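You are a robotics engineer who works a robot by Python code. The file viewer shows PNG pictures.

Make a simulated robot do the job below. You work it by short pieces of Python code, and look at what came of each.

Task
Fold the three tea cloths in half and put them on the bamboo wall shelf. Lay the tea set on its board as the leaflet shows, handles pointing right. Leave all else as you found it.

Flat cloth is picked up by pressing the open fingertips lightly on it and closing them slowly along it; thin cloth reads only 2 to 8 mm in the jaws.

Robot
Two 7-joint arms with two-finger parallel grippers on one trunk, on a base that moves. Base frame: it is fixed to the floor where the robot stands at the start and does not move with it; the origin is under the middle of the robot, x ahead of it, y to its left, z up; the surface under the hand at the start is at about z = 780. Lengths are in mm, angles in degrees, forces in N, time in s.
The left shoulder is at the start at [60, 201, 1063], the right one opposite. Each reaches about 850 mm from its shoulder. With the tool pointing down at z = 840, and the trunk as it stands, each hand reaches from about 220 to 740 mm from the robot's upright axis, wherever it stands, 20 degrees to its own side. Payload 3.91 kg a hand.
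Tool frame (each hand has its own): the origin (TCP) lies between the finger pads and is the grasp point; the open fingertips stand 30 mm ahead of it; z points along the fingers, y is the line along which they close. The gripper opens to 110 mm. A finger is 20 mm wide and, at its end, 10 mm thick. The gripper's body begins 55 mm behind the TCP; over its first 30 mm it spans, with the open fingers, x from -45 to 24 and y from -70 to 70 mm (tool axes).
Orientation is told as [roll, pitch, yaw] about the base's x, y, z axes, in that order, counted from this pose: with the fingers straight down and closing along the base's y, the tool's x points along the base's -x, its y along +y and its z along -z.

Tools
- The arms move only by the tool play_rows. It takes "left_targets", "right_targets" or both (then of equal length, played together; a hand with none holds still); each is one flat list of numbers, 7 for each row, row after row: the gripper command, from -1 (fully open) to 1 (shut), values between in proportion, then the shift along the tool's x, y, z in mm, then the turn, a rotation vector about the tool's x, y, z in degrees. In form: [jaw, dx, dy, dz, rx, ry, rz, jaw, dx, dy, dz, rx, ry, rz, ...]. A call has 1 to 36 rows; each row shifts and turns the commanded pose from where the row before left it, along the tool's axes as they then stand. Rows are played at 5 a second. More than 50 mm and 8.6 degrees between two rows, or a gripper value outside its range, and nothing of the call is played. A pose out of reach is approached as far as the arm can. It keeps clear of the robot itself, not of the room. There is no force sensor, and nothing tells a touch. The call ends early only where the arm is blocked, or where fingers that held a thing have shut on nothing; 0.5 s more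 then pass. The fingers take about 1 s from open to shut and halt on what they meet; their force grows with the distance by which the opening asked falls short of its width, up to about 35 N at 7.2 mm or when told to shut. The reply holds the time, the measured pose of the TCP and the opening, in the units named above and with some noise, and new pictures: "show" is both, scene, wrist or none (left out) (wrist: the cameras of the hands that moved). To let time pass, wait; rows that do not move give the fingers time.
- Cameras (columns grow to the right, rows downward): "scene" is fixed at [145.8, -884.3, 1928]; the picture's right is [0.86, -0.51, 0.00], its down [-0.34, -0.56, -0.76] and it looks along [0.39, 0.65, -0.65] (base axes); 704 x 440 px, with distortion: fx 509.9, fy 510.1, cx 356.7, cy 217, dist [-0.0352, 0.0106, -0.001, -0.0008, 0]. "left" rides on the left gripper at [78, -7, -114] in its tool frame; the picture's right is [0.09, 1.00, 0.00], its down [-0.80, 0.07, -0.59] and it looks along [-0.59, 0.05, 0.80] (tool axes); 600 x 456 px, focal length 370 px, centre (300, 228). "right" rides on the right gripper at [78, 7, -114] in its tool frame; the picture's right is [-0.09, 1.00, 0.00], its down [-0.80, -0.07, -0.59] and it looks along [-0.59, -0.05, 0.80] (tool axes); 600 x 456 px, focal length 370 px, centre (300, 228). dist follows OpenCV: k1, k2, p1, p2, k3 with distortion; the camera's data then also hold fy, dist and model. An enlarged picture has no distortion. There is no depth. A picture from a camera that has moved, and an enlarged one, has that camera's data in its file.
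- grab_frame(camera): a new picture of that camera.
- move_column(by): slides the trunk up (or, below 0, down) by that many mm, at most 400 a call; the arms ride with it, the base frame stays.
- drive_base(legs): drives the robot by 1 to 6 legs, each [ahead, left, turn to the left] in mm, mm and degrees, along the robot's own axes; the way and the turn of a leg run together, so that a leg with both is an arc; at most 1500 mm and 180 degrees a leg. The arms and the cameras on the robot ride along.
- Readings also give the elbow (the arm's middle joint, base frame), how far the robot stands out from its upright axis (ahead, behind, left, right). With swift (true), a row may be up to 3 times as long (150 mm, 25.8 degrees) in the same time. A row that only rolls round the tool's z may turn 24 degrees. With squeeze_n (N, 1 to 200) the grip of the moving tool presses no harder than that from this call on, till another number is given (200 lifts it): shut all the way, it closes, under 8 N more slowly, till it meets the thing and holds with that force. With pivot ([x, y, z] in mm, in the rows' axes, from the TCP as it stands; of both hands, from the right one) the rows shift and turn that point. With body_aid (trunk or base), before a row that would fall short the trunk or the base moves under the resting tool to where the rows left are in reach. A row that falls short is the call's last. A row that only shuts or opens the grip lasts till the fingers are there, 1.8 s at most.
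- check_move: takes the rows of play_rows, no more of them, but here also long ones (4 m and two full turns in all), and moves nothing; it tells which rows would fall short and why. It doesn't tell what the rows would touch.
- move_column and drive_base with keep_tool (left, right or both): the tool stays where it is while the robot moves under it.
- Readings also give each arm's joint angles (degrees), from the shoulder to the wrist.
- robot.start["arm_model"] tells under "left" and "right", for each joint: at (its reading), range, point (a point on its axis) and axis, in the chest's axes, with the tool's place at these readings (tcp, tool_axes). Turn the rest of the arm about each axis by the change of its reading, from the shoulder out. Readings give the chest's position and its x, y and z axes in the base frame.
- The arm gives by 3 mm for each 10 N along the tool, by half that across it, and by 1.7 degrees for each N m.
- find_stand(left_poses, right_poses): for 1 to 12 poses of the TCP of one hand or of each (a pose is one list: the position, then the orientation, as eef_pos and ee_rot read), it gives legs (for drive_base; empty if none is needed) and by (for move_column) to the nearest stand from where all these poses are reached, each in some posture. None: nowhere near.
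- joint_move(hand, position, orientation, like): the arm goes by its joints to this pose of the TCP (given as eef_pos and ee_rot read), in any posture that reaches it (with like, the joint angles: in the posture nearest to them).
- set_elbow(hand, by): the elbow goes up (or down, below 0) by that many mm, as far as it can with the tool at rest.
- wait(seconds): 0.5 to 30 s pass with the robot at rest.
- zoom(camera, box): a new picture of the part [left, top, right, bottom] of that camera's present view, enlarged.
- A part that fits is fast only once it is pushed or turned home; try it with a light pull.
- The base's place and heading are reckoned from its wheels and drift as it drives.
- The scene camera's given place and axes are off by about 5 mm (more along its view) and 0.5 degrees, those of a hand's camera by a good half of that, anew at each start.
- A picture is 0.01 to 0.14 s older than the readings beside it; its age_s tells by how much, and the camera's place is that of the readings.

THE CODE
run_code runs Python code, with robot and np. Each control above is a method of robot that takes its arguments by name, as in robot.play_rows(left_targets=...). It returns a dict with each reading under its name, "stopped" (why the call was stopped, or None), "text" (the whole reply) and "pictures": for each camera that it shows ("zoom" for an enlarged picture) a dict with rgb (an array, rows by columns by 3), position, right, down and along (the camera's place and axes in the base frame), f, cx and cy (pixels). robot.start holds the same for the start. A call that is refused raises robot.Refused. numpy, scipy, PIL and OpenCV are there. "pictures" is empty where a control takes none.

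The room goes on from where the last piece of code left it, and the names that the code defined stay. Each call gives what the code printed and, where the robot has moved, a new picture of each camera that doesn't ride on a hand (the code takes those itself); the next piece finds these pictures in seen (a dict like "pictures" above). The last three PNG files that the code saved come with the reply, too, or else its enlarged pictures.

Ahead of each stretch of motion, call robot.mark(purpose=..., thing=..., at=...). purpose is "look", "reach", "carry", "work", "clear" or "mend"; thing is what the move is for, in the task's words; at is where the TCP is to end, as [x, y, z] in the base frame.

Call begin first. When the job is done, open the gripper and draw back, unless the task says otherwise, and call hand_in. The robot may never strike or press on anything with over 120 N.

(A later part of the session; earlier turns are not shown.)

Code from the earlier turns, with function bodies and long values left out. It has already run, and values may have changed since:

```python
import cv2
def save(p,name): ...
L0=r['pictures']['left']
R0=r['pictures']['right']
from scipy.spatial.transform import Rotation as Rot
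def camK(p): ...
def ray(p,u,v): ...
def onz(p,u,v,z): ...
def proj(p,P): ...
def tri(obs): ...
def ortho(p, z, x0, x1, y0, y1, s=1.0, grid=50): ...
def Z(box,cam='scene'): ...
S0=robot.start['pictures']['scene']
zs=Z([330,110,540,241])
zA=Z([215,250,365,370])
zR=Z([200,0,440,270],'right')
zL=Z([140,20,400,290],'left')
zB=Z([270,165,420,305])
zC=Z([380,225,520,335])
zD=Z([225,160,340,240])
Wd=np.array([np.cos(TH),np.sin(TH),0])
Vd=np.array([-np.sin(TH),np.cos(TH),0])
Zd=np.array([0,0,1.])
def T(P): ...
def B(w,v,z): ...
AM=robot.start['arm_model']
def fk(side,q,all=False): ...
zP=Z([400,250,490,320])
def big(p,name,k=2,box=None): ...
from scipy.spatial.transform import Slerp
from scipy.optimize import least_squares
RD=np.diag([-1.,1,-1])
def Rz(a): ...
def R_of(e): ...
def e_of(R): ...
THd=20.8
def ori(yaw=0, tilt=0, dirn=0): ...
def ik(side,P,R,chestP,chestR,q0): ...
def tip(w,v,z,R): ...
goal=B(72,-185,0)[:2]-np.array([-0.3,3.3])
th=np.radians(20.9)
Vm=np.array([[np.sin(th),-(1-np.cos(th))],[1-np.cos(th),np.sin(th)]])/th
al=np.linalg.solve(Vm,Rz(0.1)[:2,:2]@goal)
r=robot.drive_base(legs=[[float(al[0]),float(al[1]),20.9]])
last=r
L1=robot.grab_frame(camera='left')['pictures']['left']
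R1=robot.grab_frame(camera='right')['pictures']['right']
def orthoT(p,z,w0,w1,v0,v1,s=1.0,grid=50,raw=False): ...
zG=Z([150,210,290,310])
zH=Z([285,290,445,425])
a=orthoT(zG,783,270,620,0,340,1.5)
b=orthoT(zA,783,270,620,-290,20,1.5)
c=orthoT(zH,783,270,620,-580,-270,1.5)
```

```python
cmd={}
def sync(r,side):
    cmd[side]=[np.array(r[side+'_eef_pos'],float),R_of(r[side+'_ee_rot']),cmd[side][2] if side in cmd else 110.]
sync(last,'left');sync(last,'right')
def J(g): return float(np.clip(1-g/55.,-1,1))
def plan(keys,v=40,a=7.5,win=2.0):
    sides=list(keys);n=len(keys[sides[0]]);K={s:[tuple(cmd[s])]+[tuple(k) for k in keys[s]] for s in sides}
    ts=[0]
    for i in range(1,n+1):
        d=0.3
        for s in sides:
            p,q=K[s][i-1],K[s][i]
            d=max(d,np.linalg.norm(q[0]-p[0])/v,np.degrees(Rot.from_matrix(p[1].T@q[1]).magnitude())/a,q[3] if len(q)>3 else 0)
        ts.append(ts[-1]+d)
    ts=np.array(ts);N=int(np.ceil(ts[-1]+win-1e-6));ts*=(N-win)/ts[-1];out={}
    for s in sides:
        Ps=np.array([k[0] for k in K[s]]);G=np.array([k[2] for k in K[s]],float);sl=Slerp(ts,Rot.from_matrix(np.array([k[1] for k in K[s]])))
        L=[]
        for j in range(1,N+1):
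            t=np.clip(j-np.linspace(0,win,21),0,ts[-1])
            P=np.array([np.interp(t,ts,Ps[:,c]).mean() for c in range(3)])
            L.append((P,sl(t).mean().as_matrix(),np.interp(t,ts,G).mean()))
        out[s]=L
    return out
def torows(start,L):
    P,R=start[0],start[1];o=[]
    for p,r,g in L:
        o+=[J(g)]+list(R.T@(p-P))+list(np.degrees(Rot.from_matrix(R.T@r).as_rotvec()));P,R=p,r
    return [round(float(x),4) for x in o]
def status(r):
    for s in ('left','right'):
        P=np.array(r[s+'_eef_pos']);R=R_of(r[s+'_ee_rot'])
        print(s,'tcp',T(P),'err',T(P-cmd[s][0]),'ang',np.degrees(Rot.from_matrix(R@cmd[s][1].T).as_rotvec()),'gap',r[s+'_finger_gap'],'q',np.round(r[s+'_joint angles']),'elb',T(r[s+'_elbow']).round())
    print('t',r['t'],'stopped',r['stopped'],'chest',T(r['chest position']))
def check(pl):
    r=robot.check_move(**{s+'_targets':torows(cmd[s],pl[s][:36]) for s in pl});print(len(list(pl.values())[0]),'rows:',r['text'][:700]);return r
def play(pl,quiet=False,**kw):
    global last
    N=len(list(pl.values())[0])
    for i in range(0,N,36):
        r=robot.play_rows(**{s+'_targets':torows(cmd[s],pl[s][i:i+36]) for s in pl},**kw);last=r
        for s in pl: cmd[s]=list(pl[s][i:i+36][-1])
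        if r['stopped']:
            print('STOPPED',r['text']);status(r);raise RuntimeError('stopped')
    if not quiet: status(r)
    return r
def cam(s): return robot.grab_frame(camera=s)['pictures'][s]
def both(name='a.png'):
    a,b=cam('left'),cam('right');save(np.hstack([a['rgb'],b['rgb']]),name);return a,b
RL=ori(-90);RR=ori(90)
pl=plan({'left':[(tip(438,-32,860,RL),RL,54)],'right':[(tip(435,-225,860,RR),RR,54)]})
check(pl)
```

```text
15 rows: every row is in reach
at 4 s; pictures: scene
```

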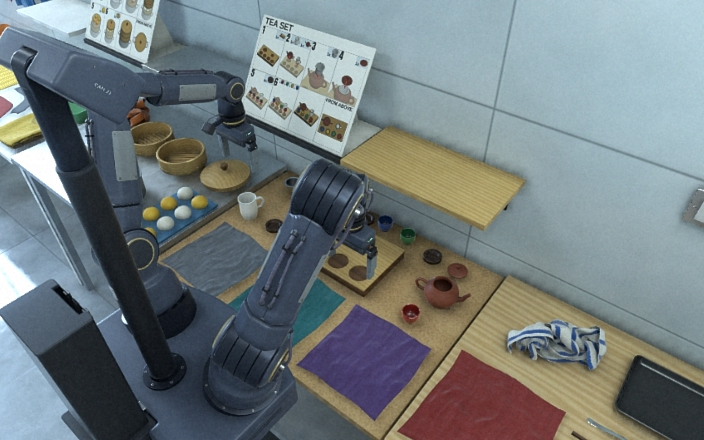

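```python
play(pl);L2,R2=both()
```

```text
left tcp [437.1 -32.9 891.3] err [-0.9 -0.9  1.3] ang [-0.1  0.1  0.2] gap 55.0 q [ -4.  43.   1. 123. -55.  26. -33.] elb [ 361.   81. 1378.]
right tcp [ 434.2 -226.   890. ] err [-0.8 -1.   0. ] ang [ 0.  -0.1  0.2] gap 55.0 q [-17.  53.  10. 115. -55.  33. -15.] elb [ 389. -390. 1358.]
t 7.6 stopped None chest [  71.2 -190.7 1142.4]
at 8 s; pictures: scene, a.png
```

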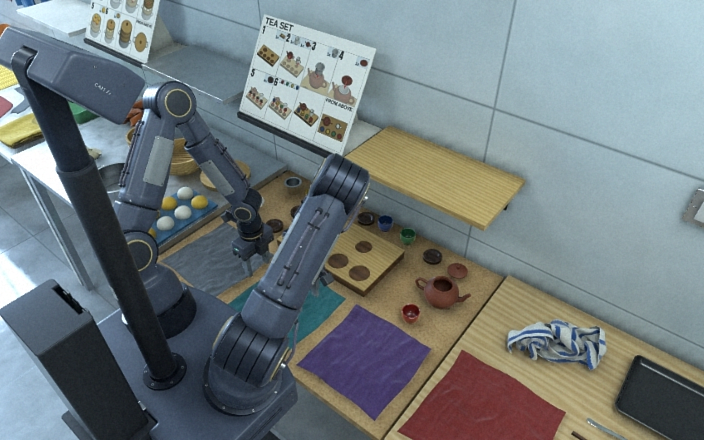

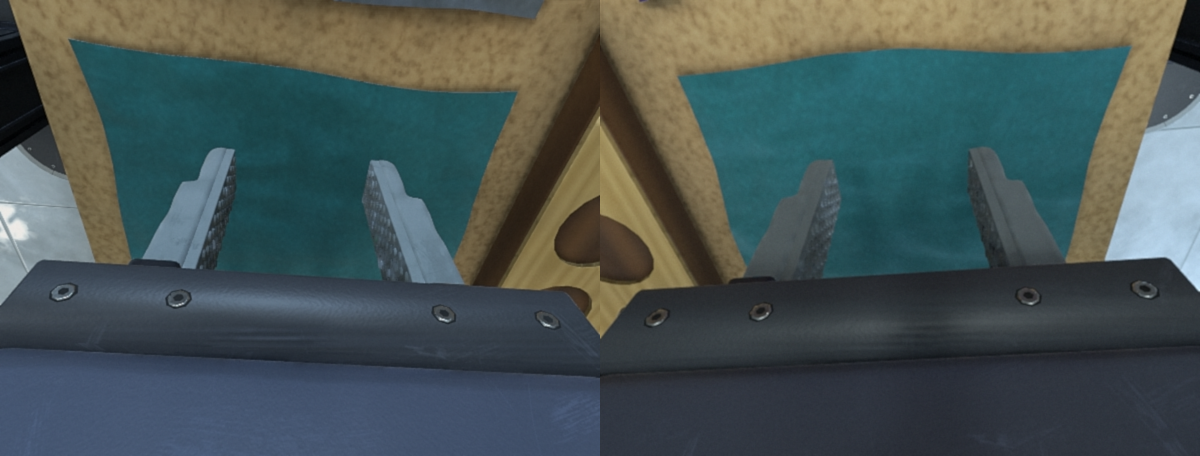

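```python
save(np.hstack([orthoT(L2,783,250,720,-280,70,1.8),orthoT(R2,783,250,720,-330,20,1.8)]),'a.png')
print('L corners',T(onz(L2,69,39,783)),T(onz(L2,517,93,783)))
print('R corners',T(onz(R2,78,75,783)),T(onz(R2,531,45,783)))
X,e=tri([(L2,517,93),(L1,182,36),(L0,171,93)]);print(T(X),e)
X,e=tri([(L2,517,93),(L1,182,36)]);print(T(X),e)
X,e=tri([(R2,78,75),(R1,376,117)]);print(T(X),e)
```

```text
L corners [309.3  -4.1 783. ] [564.3  -9.1 783. ]
R corners [ 558.3 -259.9  783. ] [ 306.6 -254.6  783. ]
[559.8  -8.4 791.6] [array([0.2, 2.5]), array([0.4, 0.4]), array([ 0.6, -1.2])]
[559.4  -7.9 791.4] [array([-0.3,  1.6]), array([ 0.8, -0. ])]
[ 561.7 -256.9  777.1] [array([1.4, 3.2]), array([-1.7,  0.2])]
at 8 s; pictures: a.png
```

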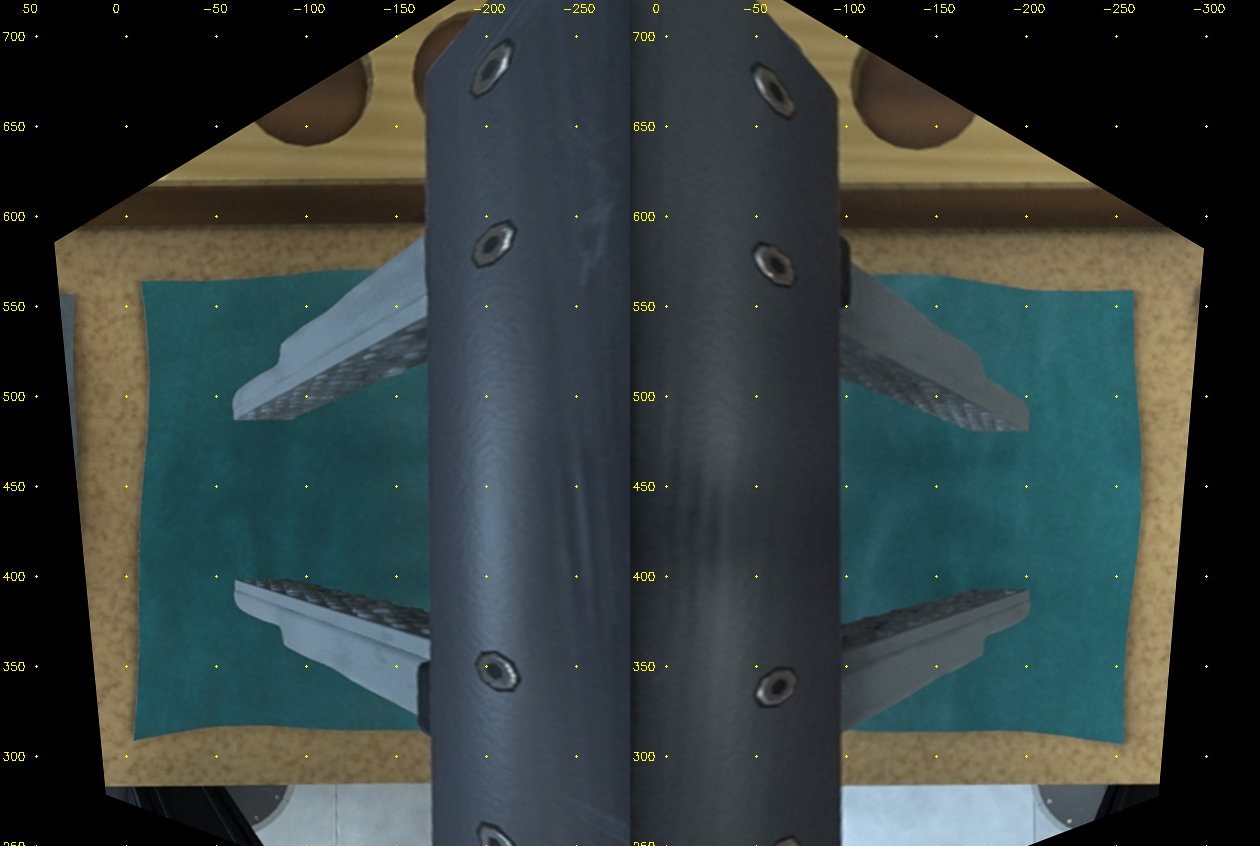

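```python
pl=plan({'left':[(tip(439,-34,795,RL),RL,54),(tip(439,-34,781,RL),RL,54,2)],'right':[(tip(435.5,-232,795,RR),RR,54),(tip(435.5,-232,781,RR),RR,54,2)]},v=30)
play(pl);L3,R3=both()
```

```text
left tcp [438.4 -33.9 812.1] err [-0.6  0.1  1.1] ang [-0.2  0.2  0.2] gap 55.0 q [-10.  59. -11. 118. -65.  12. -22.] elb [ 414.   25. 1324.]
right tcp [ 435.  -232.4  811.8] err [-0.5 -0.4  0.8] ang [ 0.  -0.1  0.2] gap 55.0 q [-19.  66.   1. 112. -66.  22.  -6.] elb [ 420. -348. 1307.]
t 9.3 stopped None chest [  71.4 -190.7 1141.9]
at 9 s; pictures: scene, a.png
```

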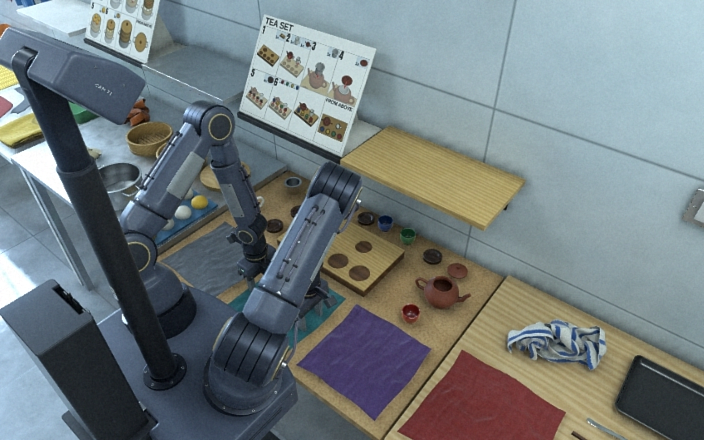

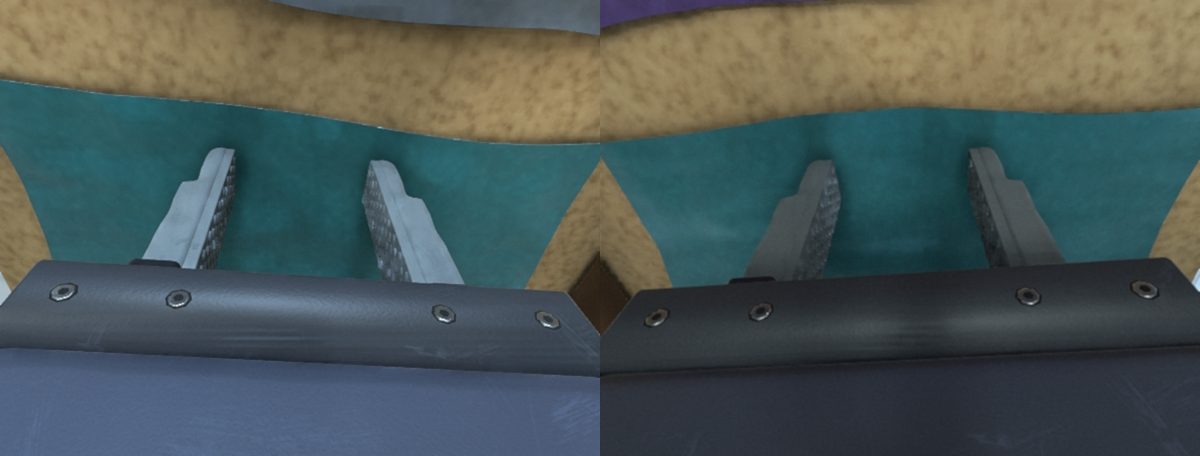

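```python
pl=plan({'left':[(tip(439,-34,778.5,RL),RL,54)],'right':[(tip(435.5,-232,778.5,RR),RR,54)]},win=0.5)
play(pl)
```

```text
left tcp [438.3 -34.5 811.2] err [-0.7 -0.5  2.7] ang [-0.   0.1 -0.1] gap 53.5 q [-10.  59. -12. 118. -65.  11. -21.] elb [ 415.   22. 1323.]
right tcp [ 434.9 -232.7  810.6] err [-0.6 -0.7  2.1] ang [0.  0.  0.2] gap 53.5 q [-18.  66.   1. 112. -66.  22.  -6.] elb [ 421. -348. 1306.]
t 10.6 stopped None chest [  70.9 -190.7 1142. ]
at 11 s; pictures: scene
```

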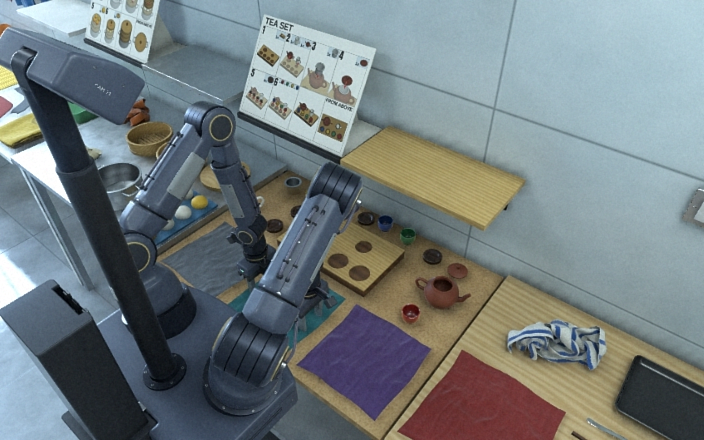

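```python
robot.mark(purpose='work',thing='teal tea cloth',at=tip(439,-34,779,RL).tolist())
def hold(s,gaps): return [(cmd[s][0],cmd[s][1],g) for g in gaps]
gs=[47,40,33,26,19,12,0,0,0]
play({s:hold(s,gs) for s in ('left','right')});L4,R4=both()
```

```text
left tcp [438.1 -35.5 811.2] err [-0.9 -1.5  2.7] ang [-0.2 -0.3  0.1] gap 3.0 q [-11.  59. -12. 118. -65.  10. -21.] elb [ 414.   19. 1324.]
right tcp [ 434.8 -232.1  810.7] err [-0.7 -0.1  2.2] ang [0.1 0.  0.2] gap 2.0 q [-19.  66.   1. 112. -66.  22.  -6.] elb [ 421. -348. 1306.]
t 19.6 stopped None chest [  71.2 -190.8 1141.9]
at 20 s; pictures: scene, a.png
```

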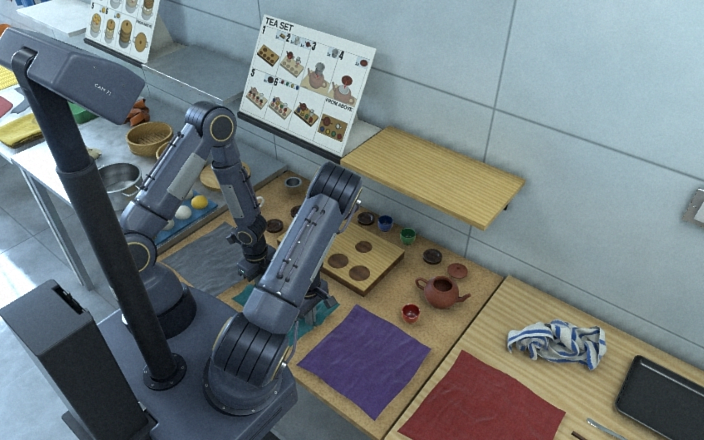

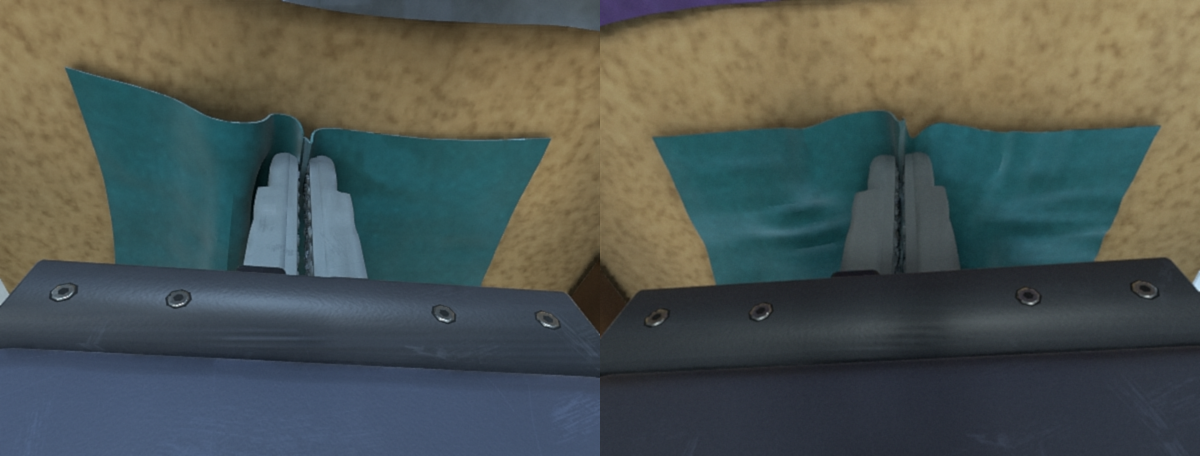

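```python
for z in (1125,1135): print('leaflet br',T(onz(S0,340,155,z)))
def pair(w,v,z,t,g,sep=198,n=0):
    a,b=ori(-90,t),ori(90,t)
    return (tip(w,v+sep/2,z,a),a,g,n),(tip(w,v-sep/2,z,b),b,g,n)
def pk(*ps): return {'left':[p[0] for p in ps],'right':[p[1] for p in ps]}
pl=plan(pk(pair(437,-133,920,0,0,n=6),pair(510,-220,1130,25,0),pair(640,-325,1285,62,0)),v=35)
r=check(pl)
```

```text
leaflet br [ 732.9  -99.4 1125. ]
leaflet br [ 721.5 -109.1 1135. ]
21 rows: every row is in reach
at 20 s; pictures: scene
```

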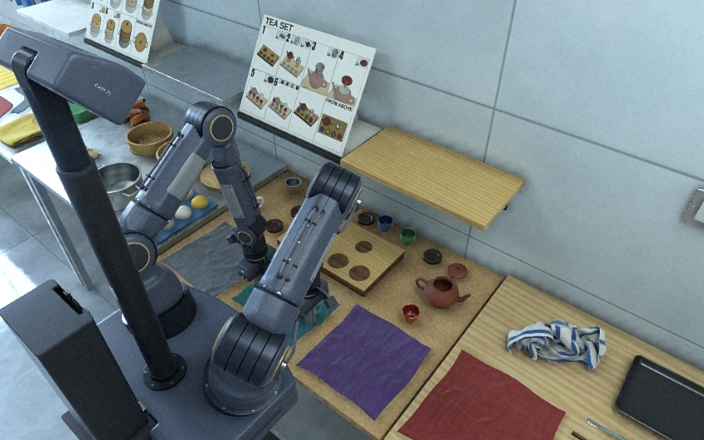

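```python
robot.mark(purpose='carry',thing='teal tea cloth',at=pl['left'][-1][0].tolist())
play(pl);L5,R5=both();z5=Z([280,40,540,240]);save(z5,'b.png')
```

```text
left tcp [ 612.1 -228.  1300.7] err [-1.4 -2.   1.6] ang [-0.3 -0.1 -0.2] gap 2.8 q [-36.  27.  13.  90. -82.  54.  -7.] elb [ 255.   26. 1456.]
right tcp [ 612.8 -425.3 1299.3] err [-0.7 -1.3  0.2] ang [-0.1 -0.1 -0.1] gap 2.0 q [  1.   1.  12. 105. -61.  22. -44.] elb [ 136. -509. 1460.]
t 24.3 stopped None chest [  70.6 -191.8 1141.9]
at 25 s; pictures: scene, a.png, b.png
```

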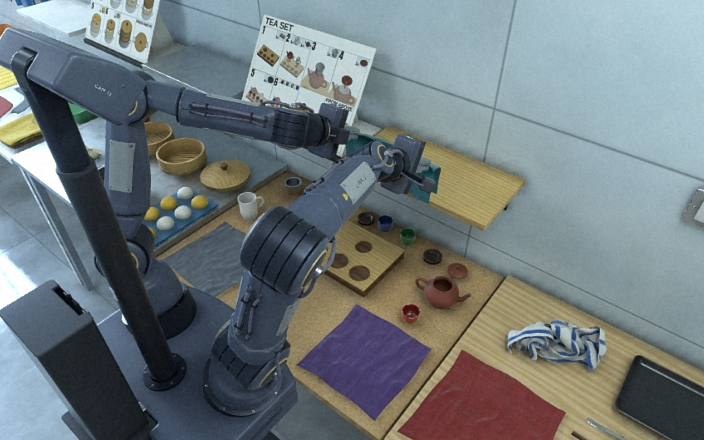

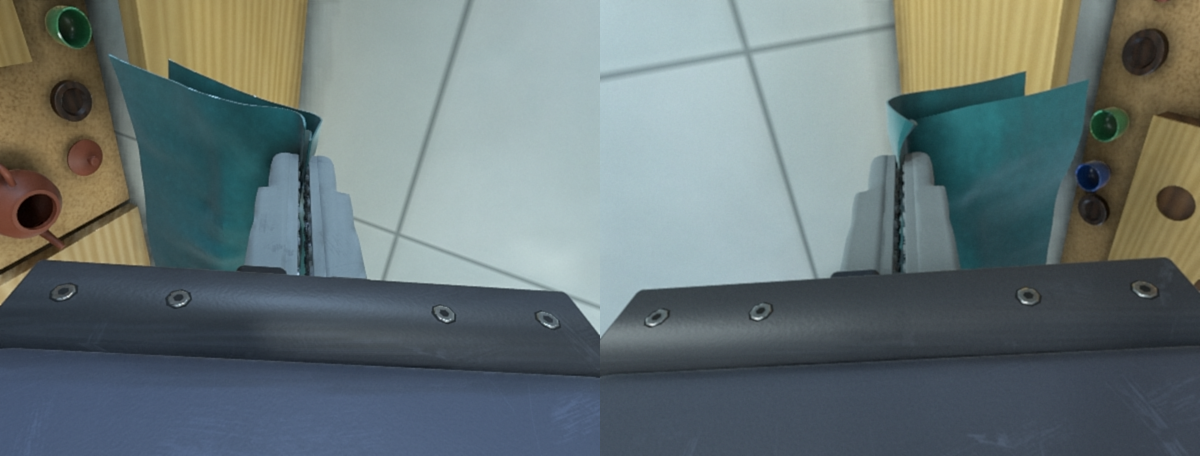

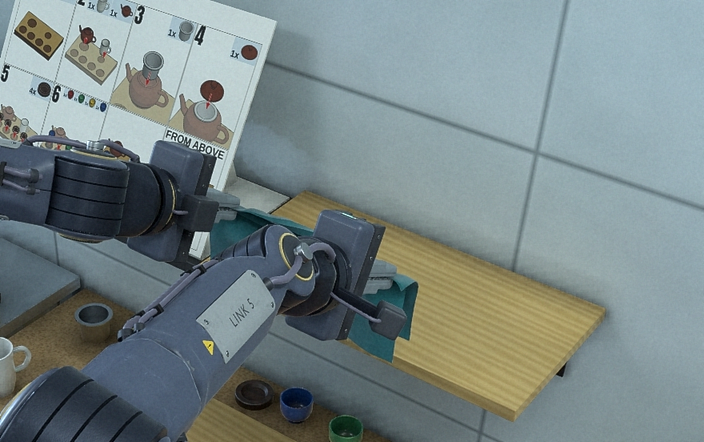

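```python
X,e=tri([(L5,398,236),(R5,148,51),(z5,536,152)]);print('wall',T(X),e)
X,e=tri([(L5,398,236),(R5,148,51)]);print('wall',T(X),e)
def line_wz(obs):
    A=[];b=[]
    for p,u,v in obs:
        d=T(ray(p,u,v));o=T(p['position']);n=np.array([d[2],-d[0]]);n/=np.linalg.norm(n);A.append(n);b.append(n@o[[0,2]])
    s=np.linalg.lstsq(np.array(A),np.array(b),rcond=None)[0];return s,np.array(A)@s-b
zl=Z([90,0,330,140],'left');zr=Z([270,0,510,140],'right');save(np.hstack([zl['rgb'],zr['rgb']]),'a.png')
print('back',line_wz([(L5,305,50),(R5,297,50),(zs,656,238),(zs,197,54)]))
print('front',line_wz([(L5,142,35),(R5,458,35),(zs,35,169),(zs,518,392)]))
print('corner near',[T(x[0]) for x in [tri([(R5,488,80),(z5,390,361)]),tri([(R5,424,72),(z5,409,340)])]])
print(T(L5['position']),T(R5['position']))
```

```text
wall [ 929.5 -441.4 1302.6] [array([-2., -1.]), array([-4.2, -0.3]), array([-0.6,  0.6])]
wall [ 927.6 -440.8 1302.4] [array([-2.4, -0.7]), array([-3.6,  0.6])]
back (array([ 923.8, 1141.9]), array([ 2.3, -2.4, -1.2,  1.3]))
front (array([ 683.6, 1152.9]), array([ 0.9, -0.9,  0.6, -0.6]))
corner near [array([ 618.6, -453.6, 1202.1]), array([ 658.5, -450.5, 1202. ])]
[ 509.6 -149.9 1348.3] [ 508.9 -502.9 1346.2]
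at 25 s; pictures: a.png
```

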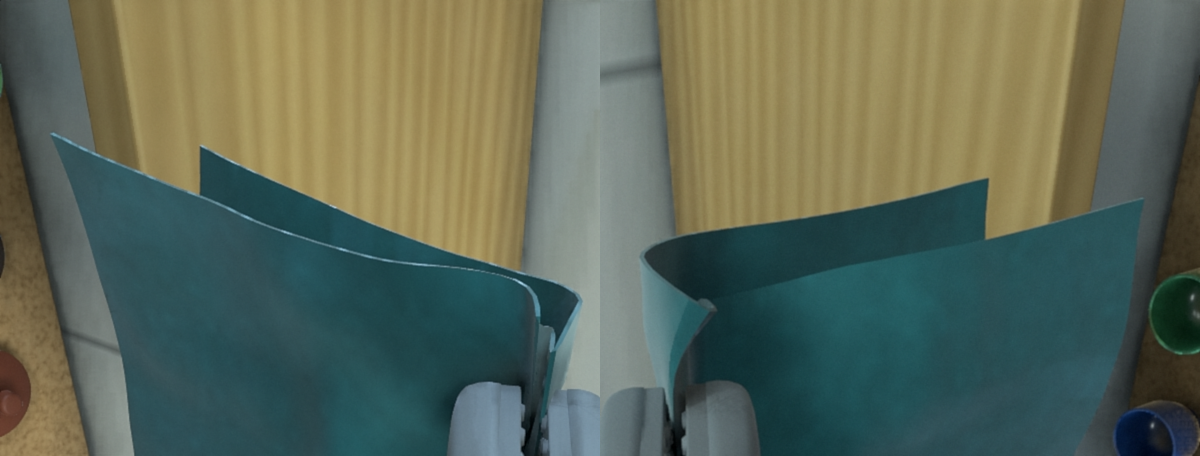

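```python
VS=-345
def lay(dz=0,sep=198,dw=0):
    return [pair(890,VS,1246+dz,68,0,sep),pair(885,VS,1219+dz,66,0,sep,2),pair(845,VS,1209+dz,60,0,sep,2),pair(805,VS,1190+dz,55,0,sep,2),pair(772+dw,VS,1169+dz,51,0,sep,2),pair(752+dw,VS,1160+dz,50,0,sep,1.5)]
pl=plan(pk(pair(720,VS+5,1275,66,0),*lay()),v=30)
r=check(pl)
if 'every row' in r['text']:
    robot.mark(purpose='carry',thing='teal tea cloth',at=pl['left'][-1][0].tolist())
    play(pl);L6,R6=both();z6=Z([320,90,540,250]);save(z6,'b.png')
```

```text
20 rows: every row is in reach
left tcp [ 727.5 -248.3 1181.4] err [-1.5 -2.3  2.1] ang [ 0.1 -0.5 -0.3] gap 2.8 q [-26.  50.  16.  69. -78.  49. -18.] elb [ 363.  -21. 1385.]
right tcp [ 727.9 -445.9 1180.7] err [-1.1 -1.9  1.4] ang [ 0.3 -0.1  0.3] gap 2.0 q [ 12.  28.  19.  86. -59.  25. -53.] elb [ 282. -527. 1412.]
t 29.1 stopped None chest [  71.5 -192.  1143. ]
at 29 s; pictures: scene, a.png, b.png
```

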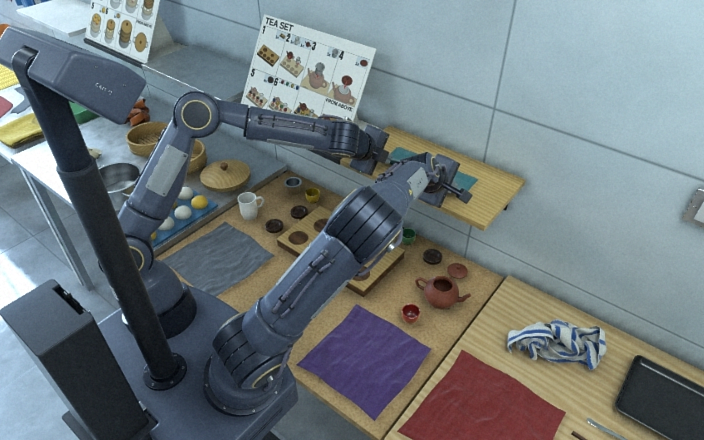

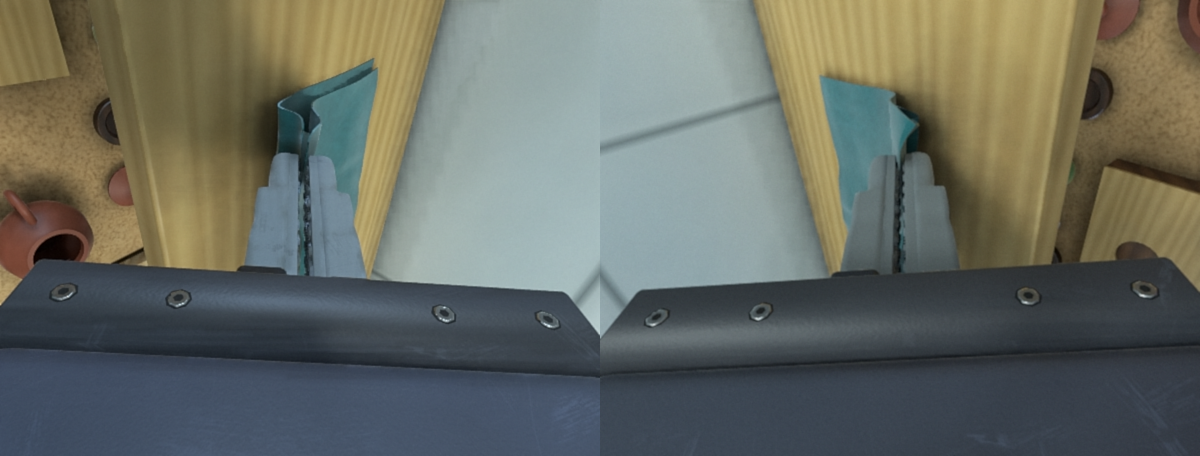

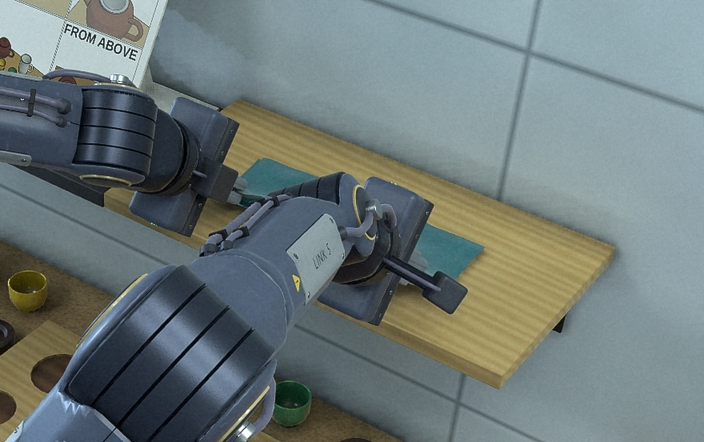

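```python
print(T(tri([(R6,220,75),(z6,485,247)])[0]),T(tri([(L6,377,68),(z6,260,158)])[0]))
def release(dz=0,sep=198,dw=0):
    return [pair(752+dw,VS,1161+dz,50,20,sep,2.5),pair(748+dw,VS,1166+dz,50,28,sep,1.5),pair(700+dw,VS,1200+dz,48,34,sep,3)]
pl=plan(pk(*release()),v=30,win=1)
robot.mark(purpose='clear',thing='teal tea cloth',at=pl['left'][-1][0].tolist())
play(pl);L7,R7=both();z7=Z([320,90,540,250]);save(z7,'b.png')
```

```text
[ 859.  -466.1 1134.7] [ 839.3 -219.  1145.2]
left tcp [ 675.8 -246.3 1222. ] err [-1.9 -0.3  1.9] ang [ 0.1  0.1 -0.2] gap 32.8 q [-28.  42.  18.  75. -72.  55. -20.] elb [ 330.   -4. 1414.]
right tcp [ 676.5 -444.7 1221.5] err [-1.2 -0.7  1.4] ang [-0.1 -0.3  0. ] gap 33.0 q [ 14.  18.  23.  92. -52.  31. -58.] elb [ 230. -527. 1436.]
t 32.3 stopped None chest [  71.2 -191.9 1143. ]
at 32 s; pictures: scene, a.png, b.png
```

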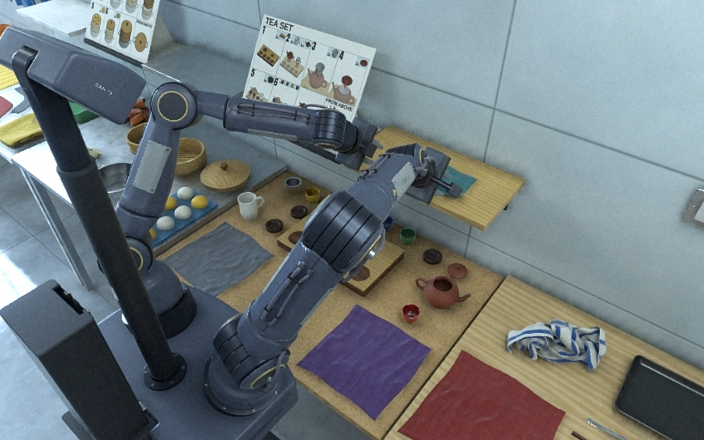

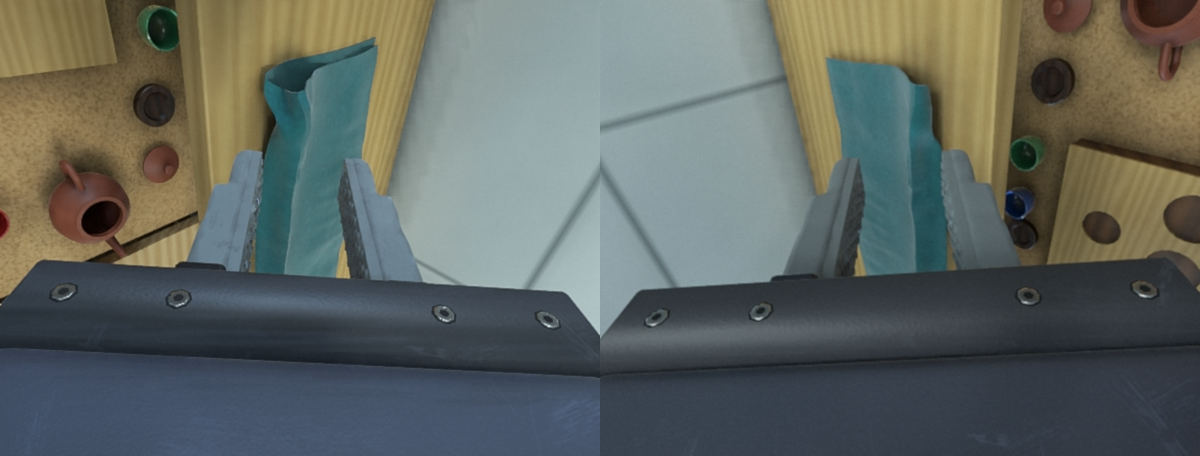

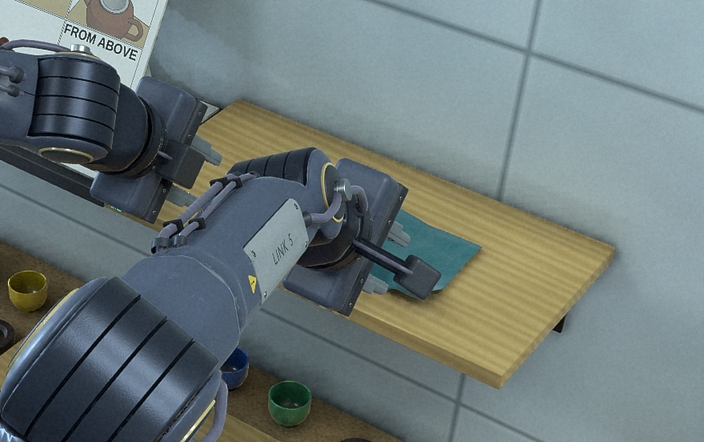

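```python
zl=Z([230,20,410,160],'left');zr=Z([200,30,380,170],'right');save(np.hstack([zl['rgb'],zr['rgb']]),'a.png')
save(Z([420,150,500,210]),'b.png')
```

```text
at 32 s; pictures: a.png, b.png
```

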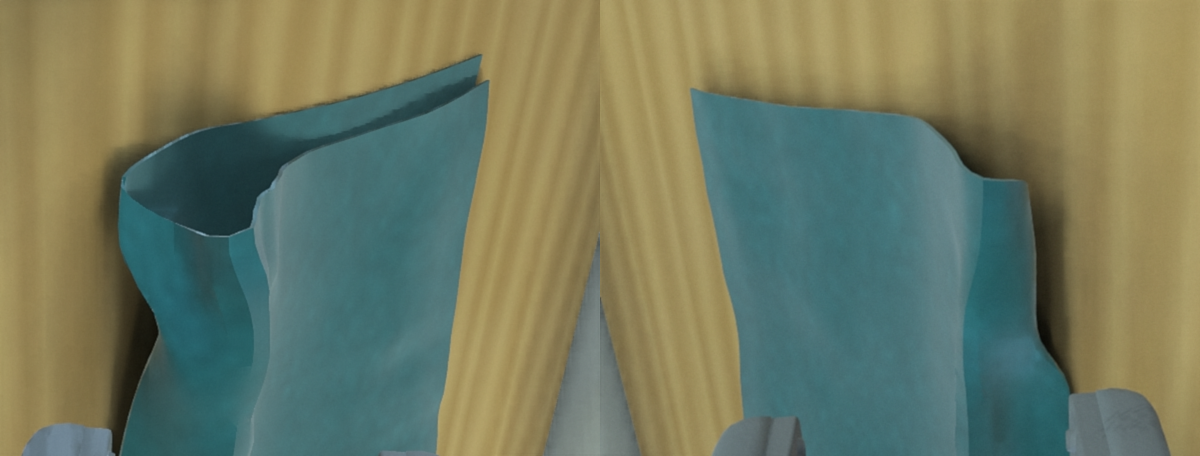

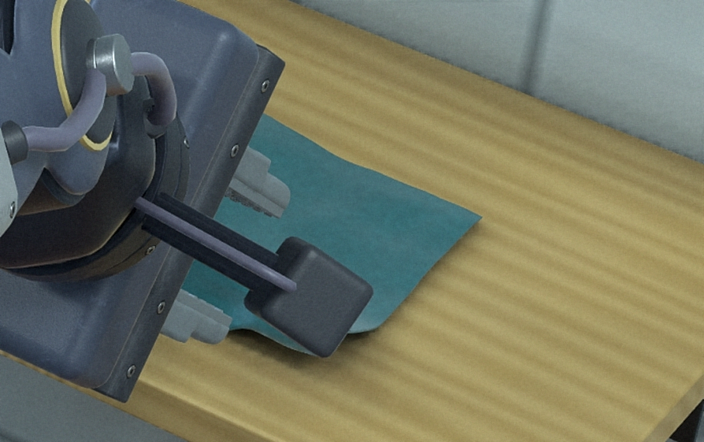

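```python
def two(wl,vl,wr,vr,z,g,n=0): return (tip(wl,vl,z,RL),RL,g,n),(tip(wr,vr,z,RR),RR,g,n)
pp=(438,-326,440,-524)
pl=plan(pk(pair(590,-375,1150,32,54),two(*pp,860,54),two(*pp,792,54,2.5),two(*pp,778.5,54,2)),v=42)
r=check(pl)
if 'every row' in r['text']:
    robot.mark(purpose='reach',thing='purple tea cloth',at=pl['left'][-1][0].tolist())
    play(pl);L8,R8=both();z8=Z([320,90,540,250]);save(z8,'b.png')
    save(np.hstack([orthoT(L8,783,280,600,-450,-250,2),orthoT(R8,783,280,600,-600,-400,2)]),'c.png')
```

```text
17 rows: every row is in reach
left tcp [ 436.9 -326.3  811.3] err [-1.1 -0.3  2.8] ang [0.1 0.  0.1] gap 52.8 q [-27.  81.  19.  87. -59.  42.  -2.] elb [ 426. -115. 1247.]
right tcp [ 439.2 -525.3  810.7] err [-0.8 -1.3  2.2] ang [0.  0.  0.1] gap 53.0 q [ 27.  49.  -1. 113. -64.  18. -56.] elb [ 355. -579. 1313.]
t 36.0 stopped None chest [  70.9 -192.4 1143.1]
at 36 s; pictures: scene, a.png, b.png, c.png
```

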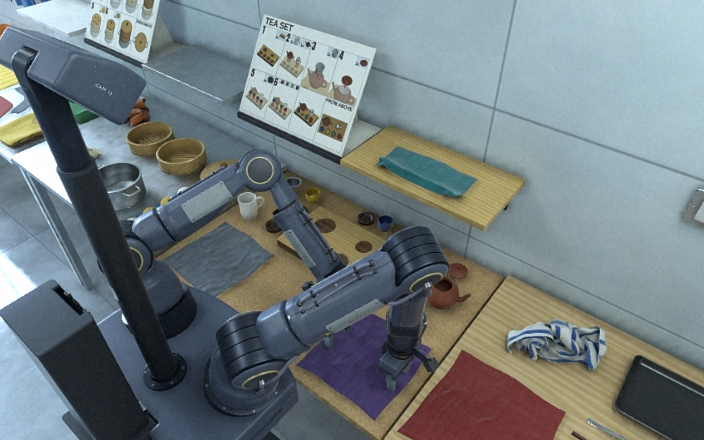

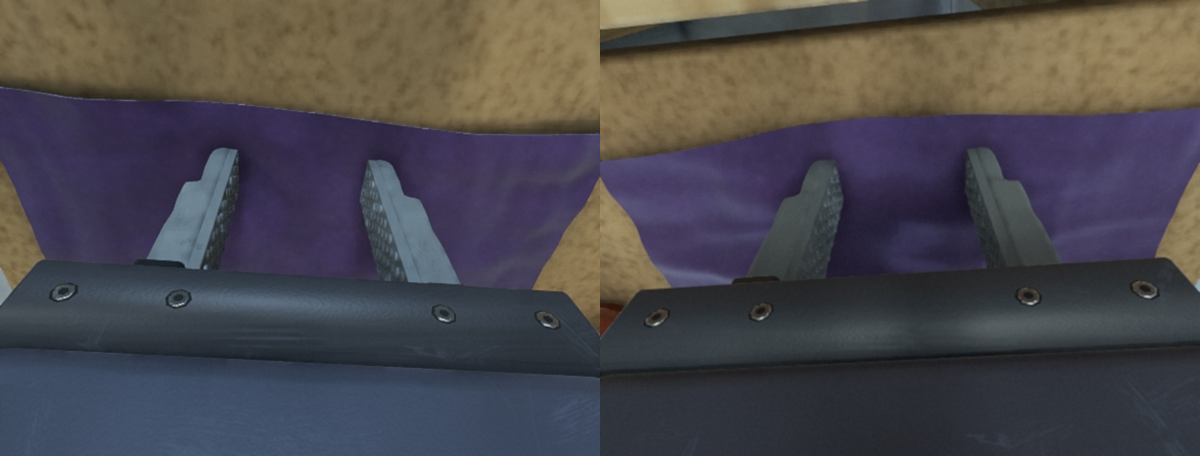

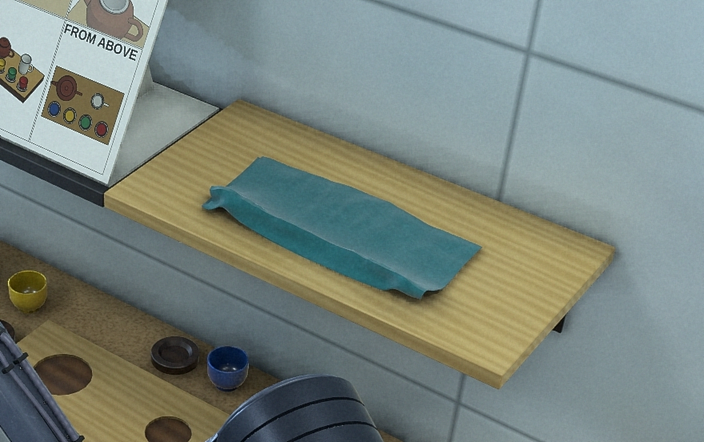

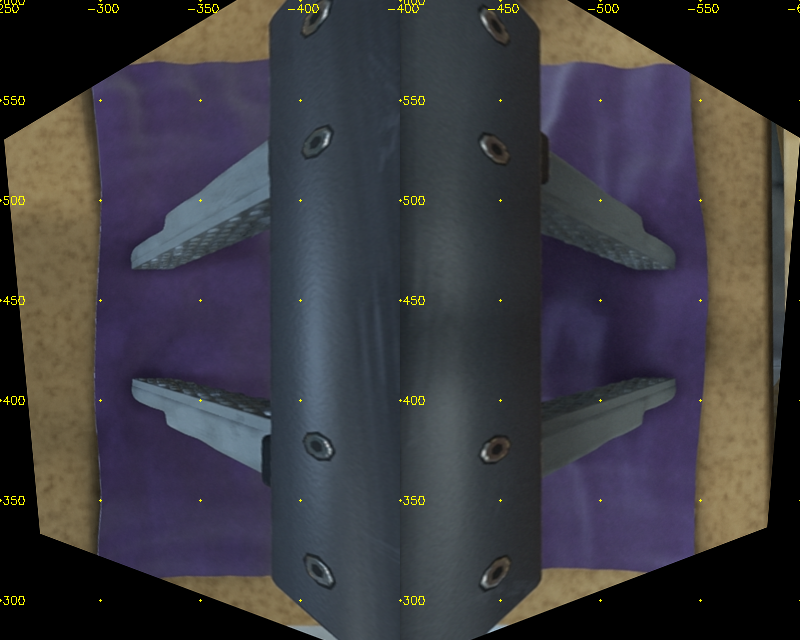

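```python
robot.mark(purpose='work',thing='purple tea cloth',at=cmd['left'][0].tolist())
gs=[46,38,30,22,13,0,0]
play({s:hold(s,gs) for s in ('left','right')});L9,R9=both()
save(orthoT(z8,1146,670,950,-600,-100,2),'b.png')
```

```text
left tcp [ 437.2 -326.5  811.2] err [-0.8 -0.5  2.7] ang [-0.2 -0.2  0.1] gap 2.2 q [-27.  81.  19.  87. -60.  42.  -2.] elb [ 425. -114. 1248.]
right tcp [ 439.2 -524.3  810.6] err [-0.8 -0.3  2.1] ang [ 0.2 -0.2  0.3] gap 3.0 q [ 27.  49.  -2. 113. -65.  18. -56.] elb [ 355. -578. 1313.]
t 44.4 stopped None chest [  70.8 -192.3 1143. ]
at 44 s; pictures: scene, a.png, b.png
```

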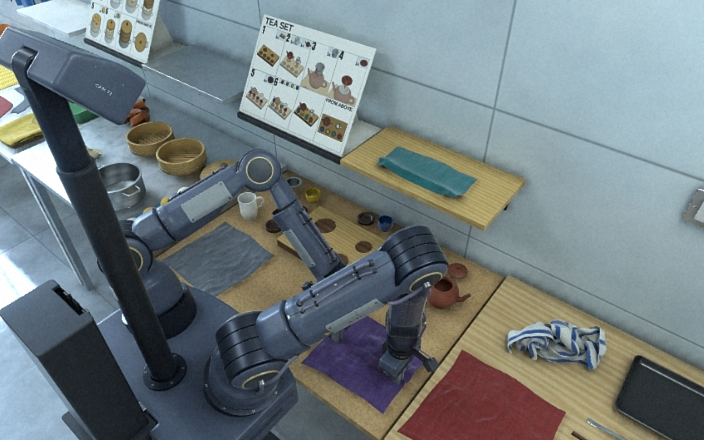

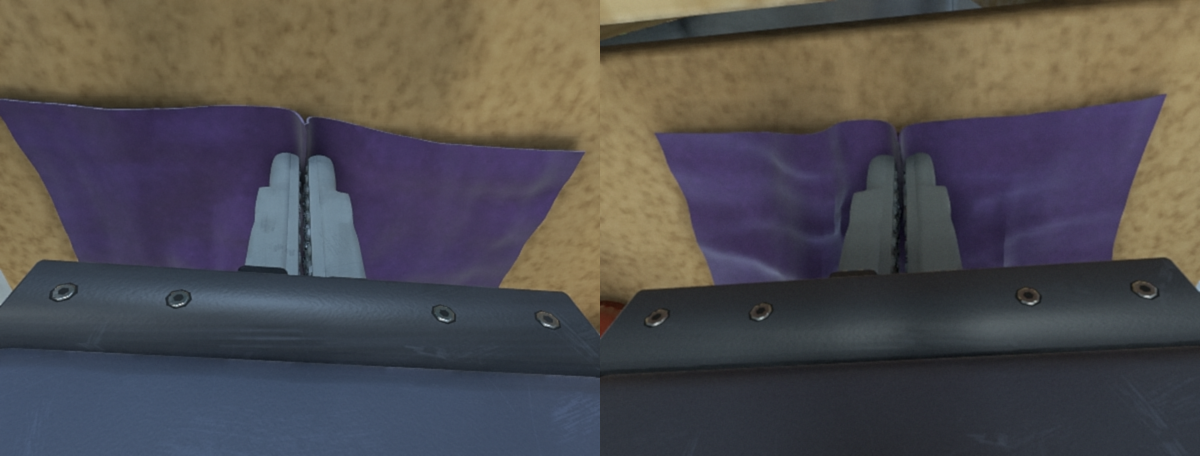

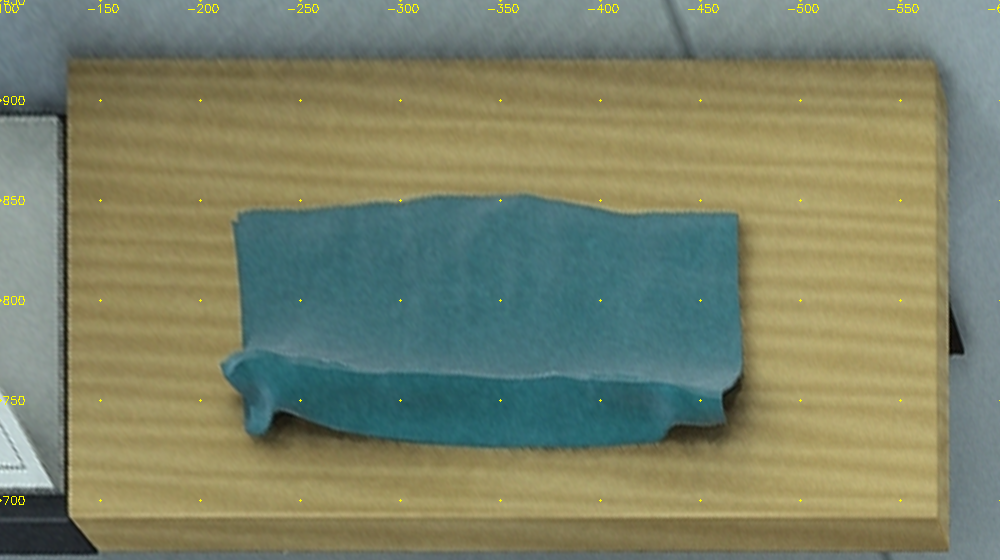

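```python
def lay2(h,sep=198):
    return [pair(890,VS,1252+h*.3,68,0,sep),pair(885,VS,1221+h*.2,66,0,sep,2),pair(845,VS,1212+h*.3,60,0,sep,2),pair(805,VS,1194+h*.6,55,0,sep,2),pair(774,VS,1172+h*.9,52,0,sep,2),pair(756,VS,1161+h,52,0,sep,1.5)]
pl=plan(pk(pair(439,-425,920,0,0,n=5),pair(510,-390,1130,25,0),pair(640,-350,1285,60,0),pair(760,VS,1285,66,0),*lay2(20)),v=38)
r=check(pl)
if 'every row' in r['text'] and len(pl['left'])<=36:
    robot.mark(purpose='carry',thing='purple tea cloth',at=pl['left'][-1][0].tolist())
    play(pl);L10,R10=both();z10=Z([320,90,540,250]);save(z10,'b.png')
```

```text
34 rows: every row is in reach
left tcp [ 730.3 -245.9 1201.1] err [-2.1  0.1  1.6] ang [-0.1 -0.  -0.1] gap 2.2 q [-24.  50.  20.  68. -81.  52. -19.] elb [ 364.  -12. 1385.]
right tcp [ 730.  -444.2 1200.8] err [-2.3 -0.2  1.3] ang [ 0.2 -0.2  0.1] gap 2.2 q [ 20.  29.  32.  86. -69.  30. -48.] elb [ 280. -547. 1402.]
t 51.5 stopped None chest [  71.5 -191.9 1142.8]
at 52 s; pictures: scene, a.png, b.png
```

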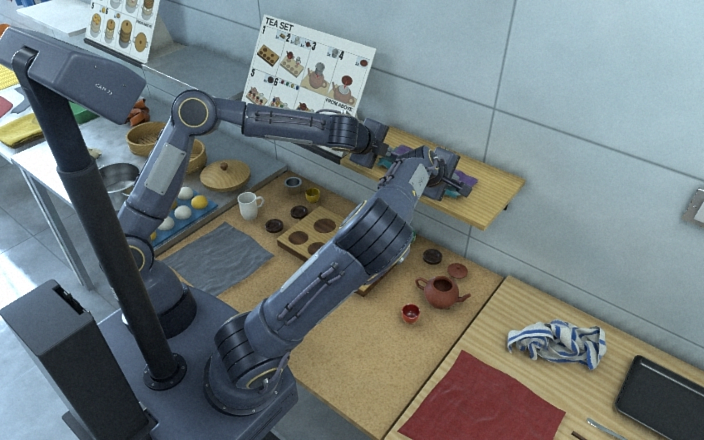

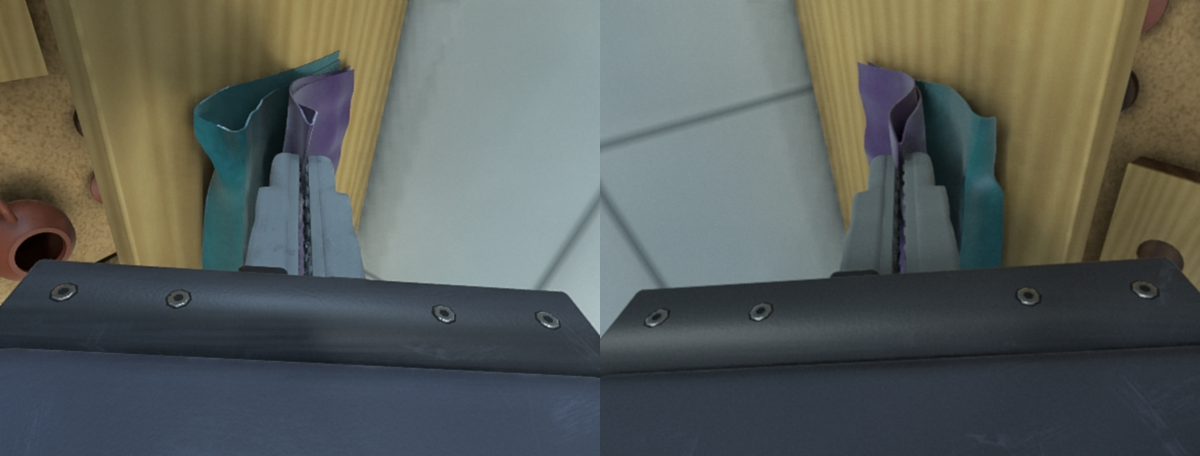

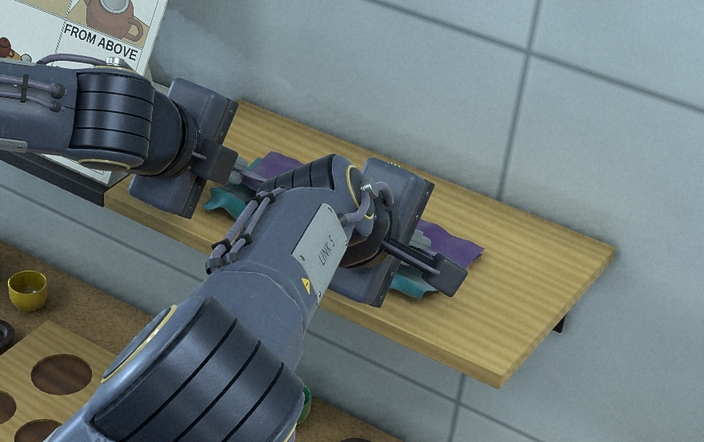

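```python
def release2(h,sep=198):
    return [pair(755,VS,1160+h,52,12,sep,2),pair(753,VS,1162+h,52,24,sep,1.5),pair(749,VS,1167+h,51,30,sep,1.5),pair(700,VS,1202+h,48,36,sep,3)]
pl=plan(pk(*release2(13)),v=30,win=1)
robot.mark(purpose='clear',thing='purple tea cloth',at=pl['left'][-1][0].tolist())
play(pl);L11,R11=both()
z11=Z([140,170,290,310]);save(orthoT(z11,783,270,620,0,420,2),'b.png');save(z11,'c.png')
print(T(onz(zA,58,190,783)))
X,e=tri([(L1,551,64),(S0,199,201)]);print('bun',T(X),e)
X,e=tri([(L1,490,97),(S0,219,205)]);print('tray',T(X),e)
```

```text
left tcp [ 675.9 -246.2 1236.8] err [-1.8 -0.2  1.7] ang [ 0.2 -0.2 -0.1] gap 35.2 q [-25.  43.  24.  73. -75.  59. -21.] elb [ 337.    5. 1409.]
right tcp [ 675.6 -444.4 1235.8] err [-2.1 -0.4  0.7] ang [ 0.2 -0.2  0.1] gap 34.8 q [ 25.  19.  38.  91. -56.  36. -56.] elb [ 230. -546. 1426.]
t 53.7 stopped None chest [  71.3 -191.9 1141.8]
[306.2  45.4 783. ]
bun [543.3 371.5 843. ] [array([ 0.6, -0.3]), array([0.1, 0.1])]
tray [590.5 337.4 812.4] [array([-2.3,  1.7]), array([-0.8,  0.1])]
at 54 s; pictures: scene, a.png, b.png, c.png
```

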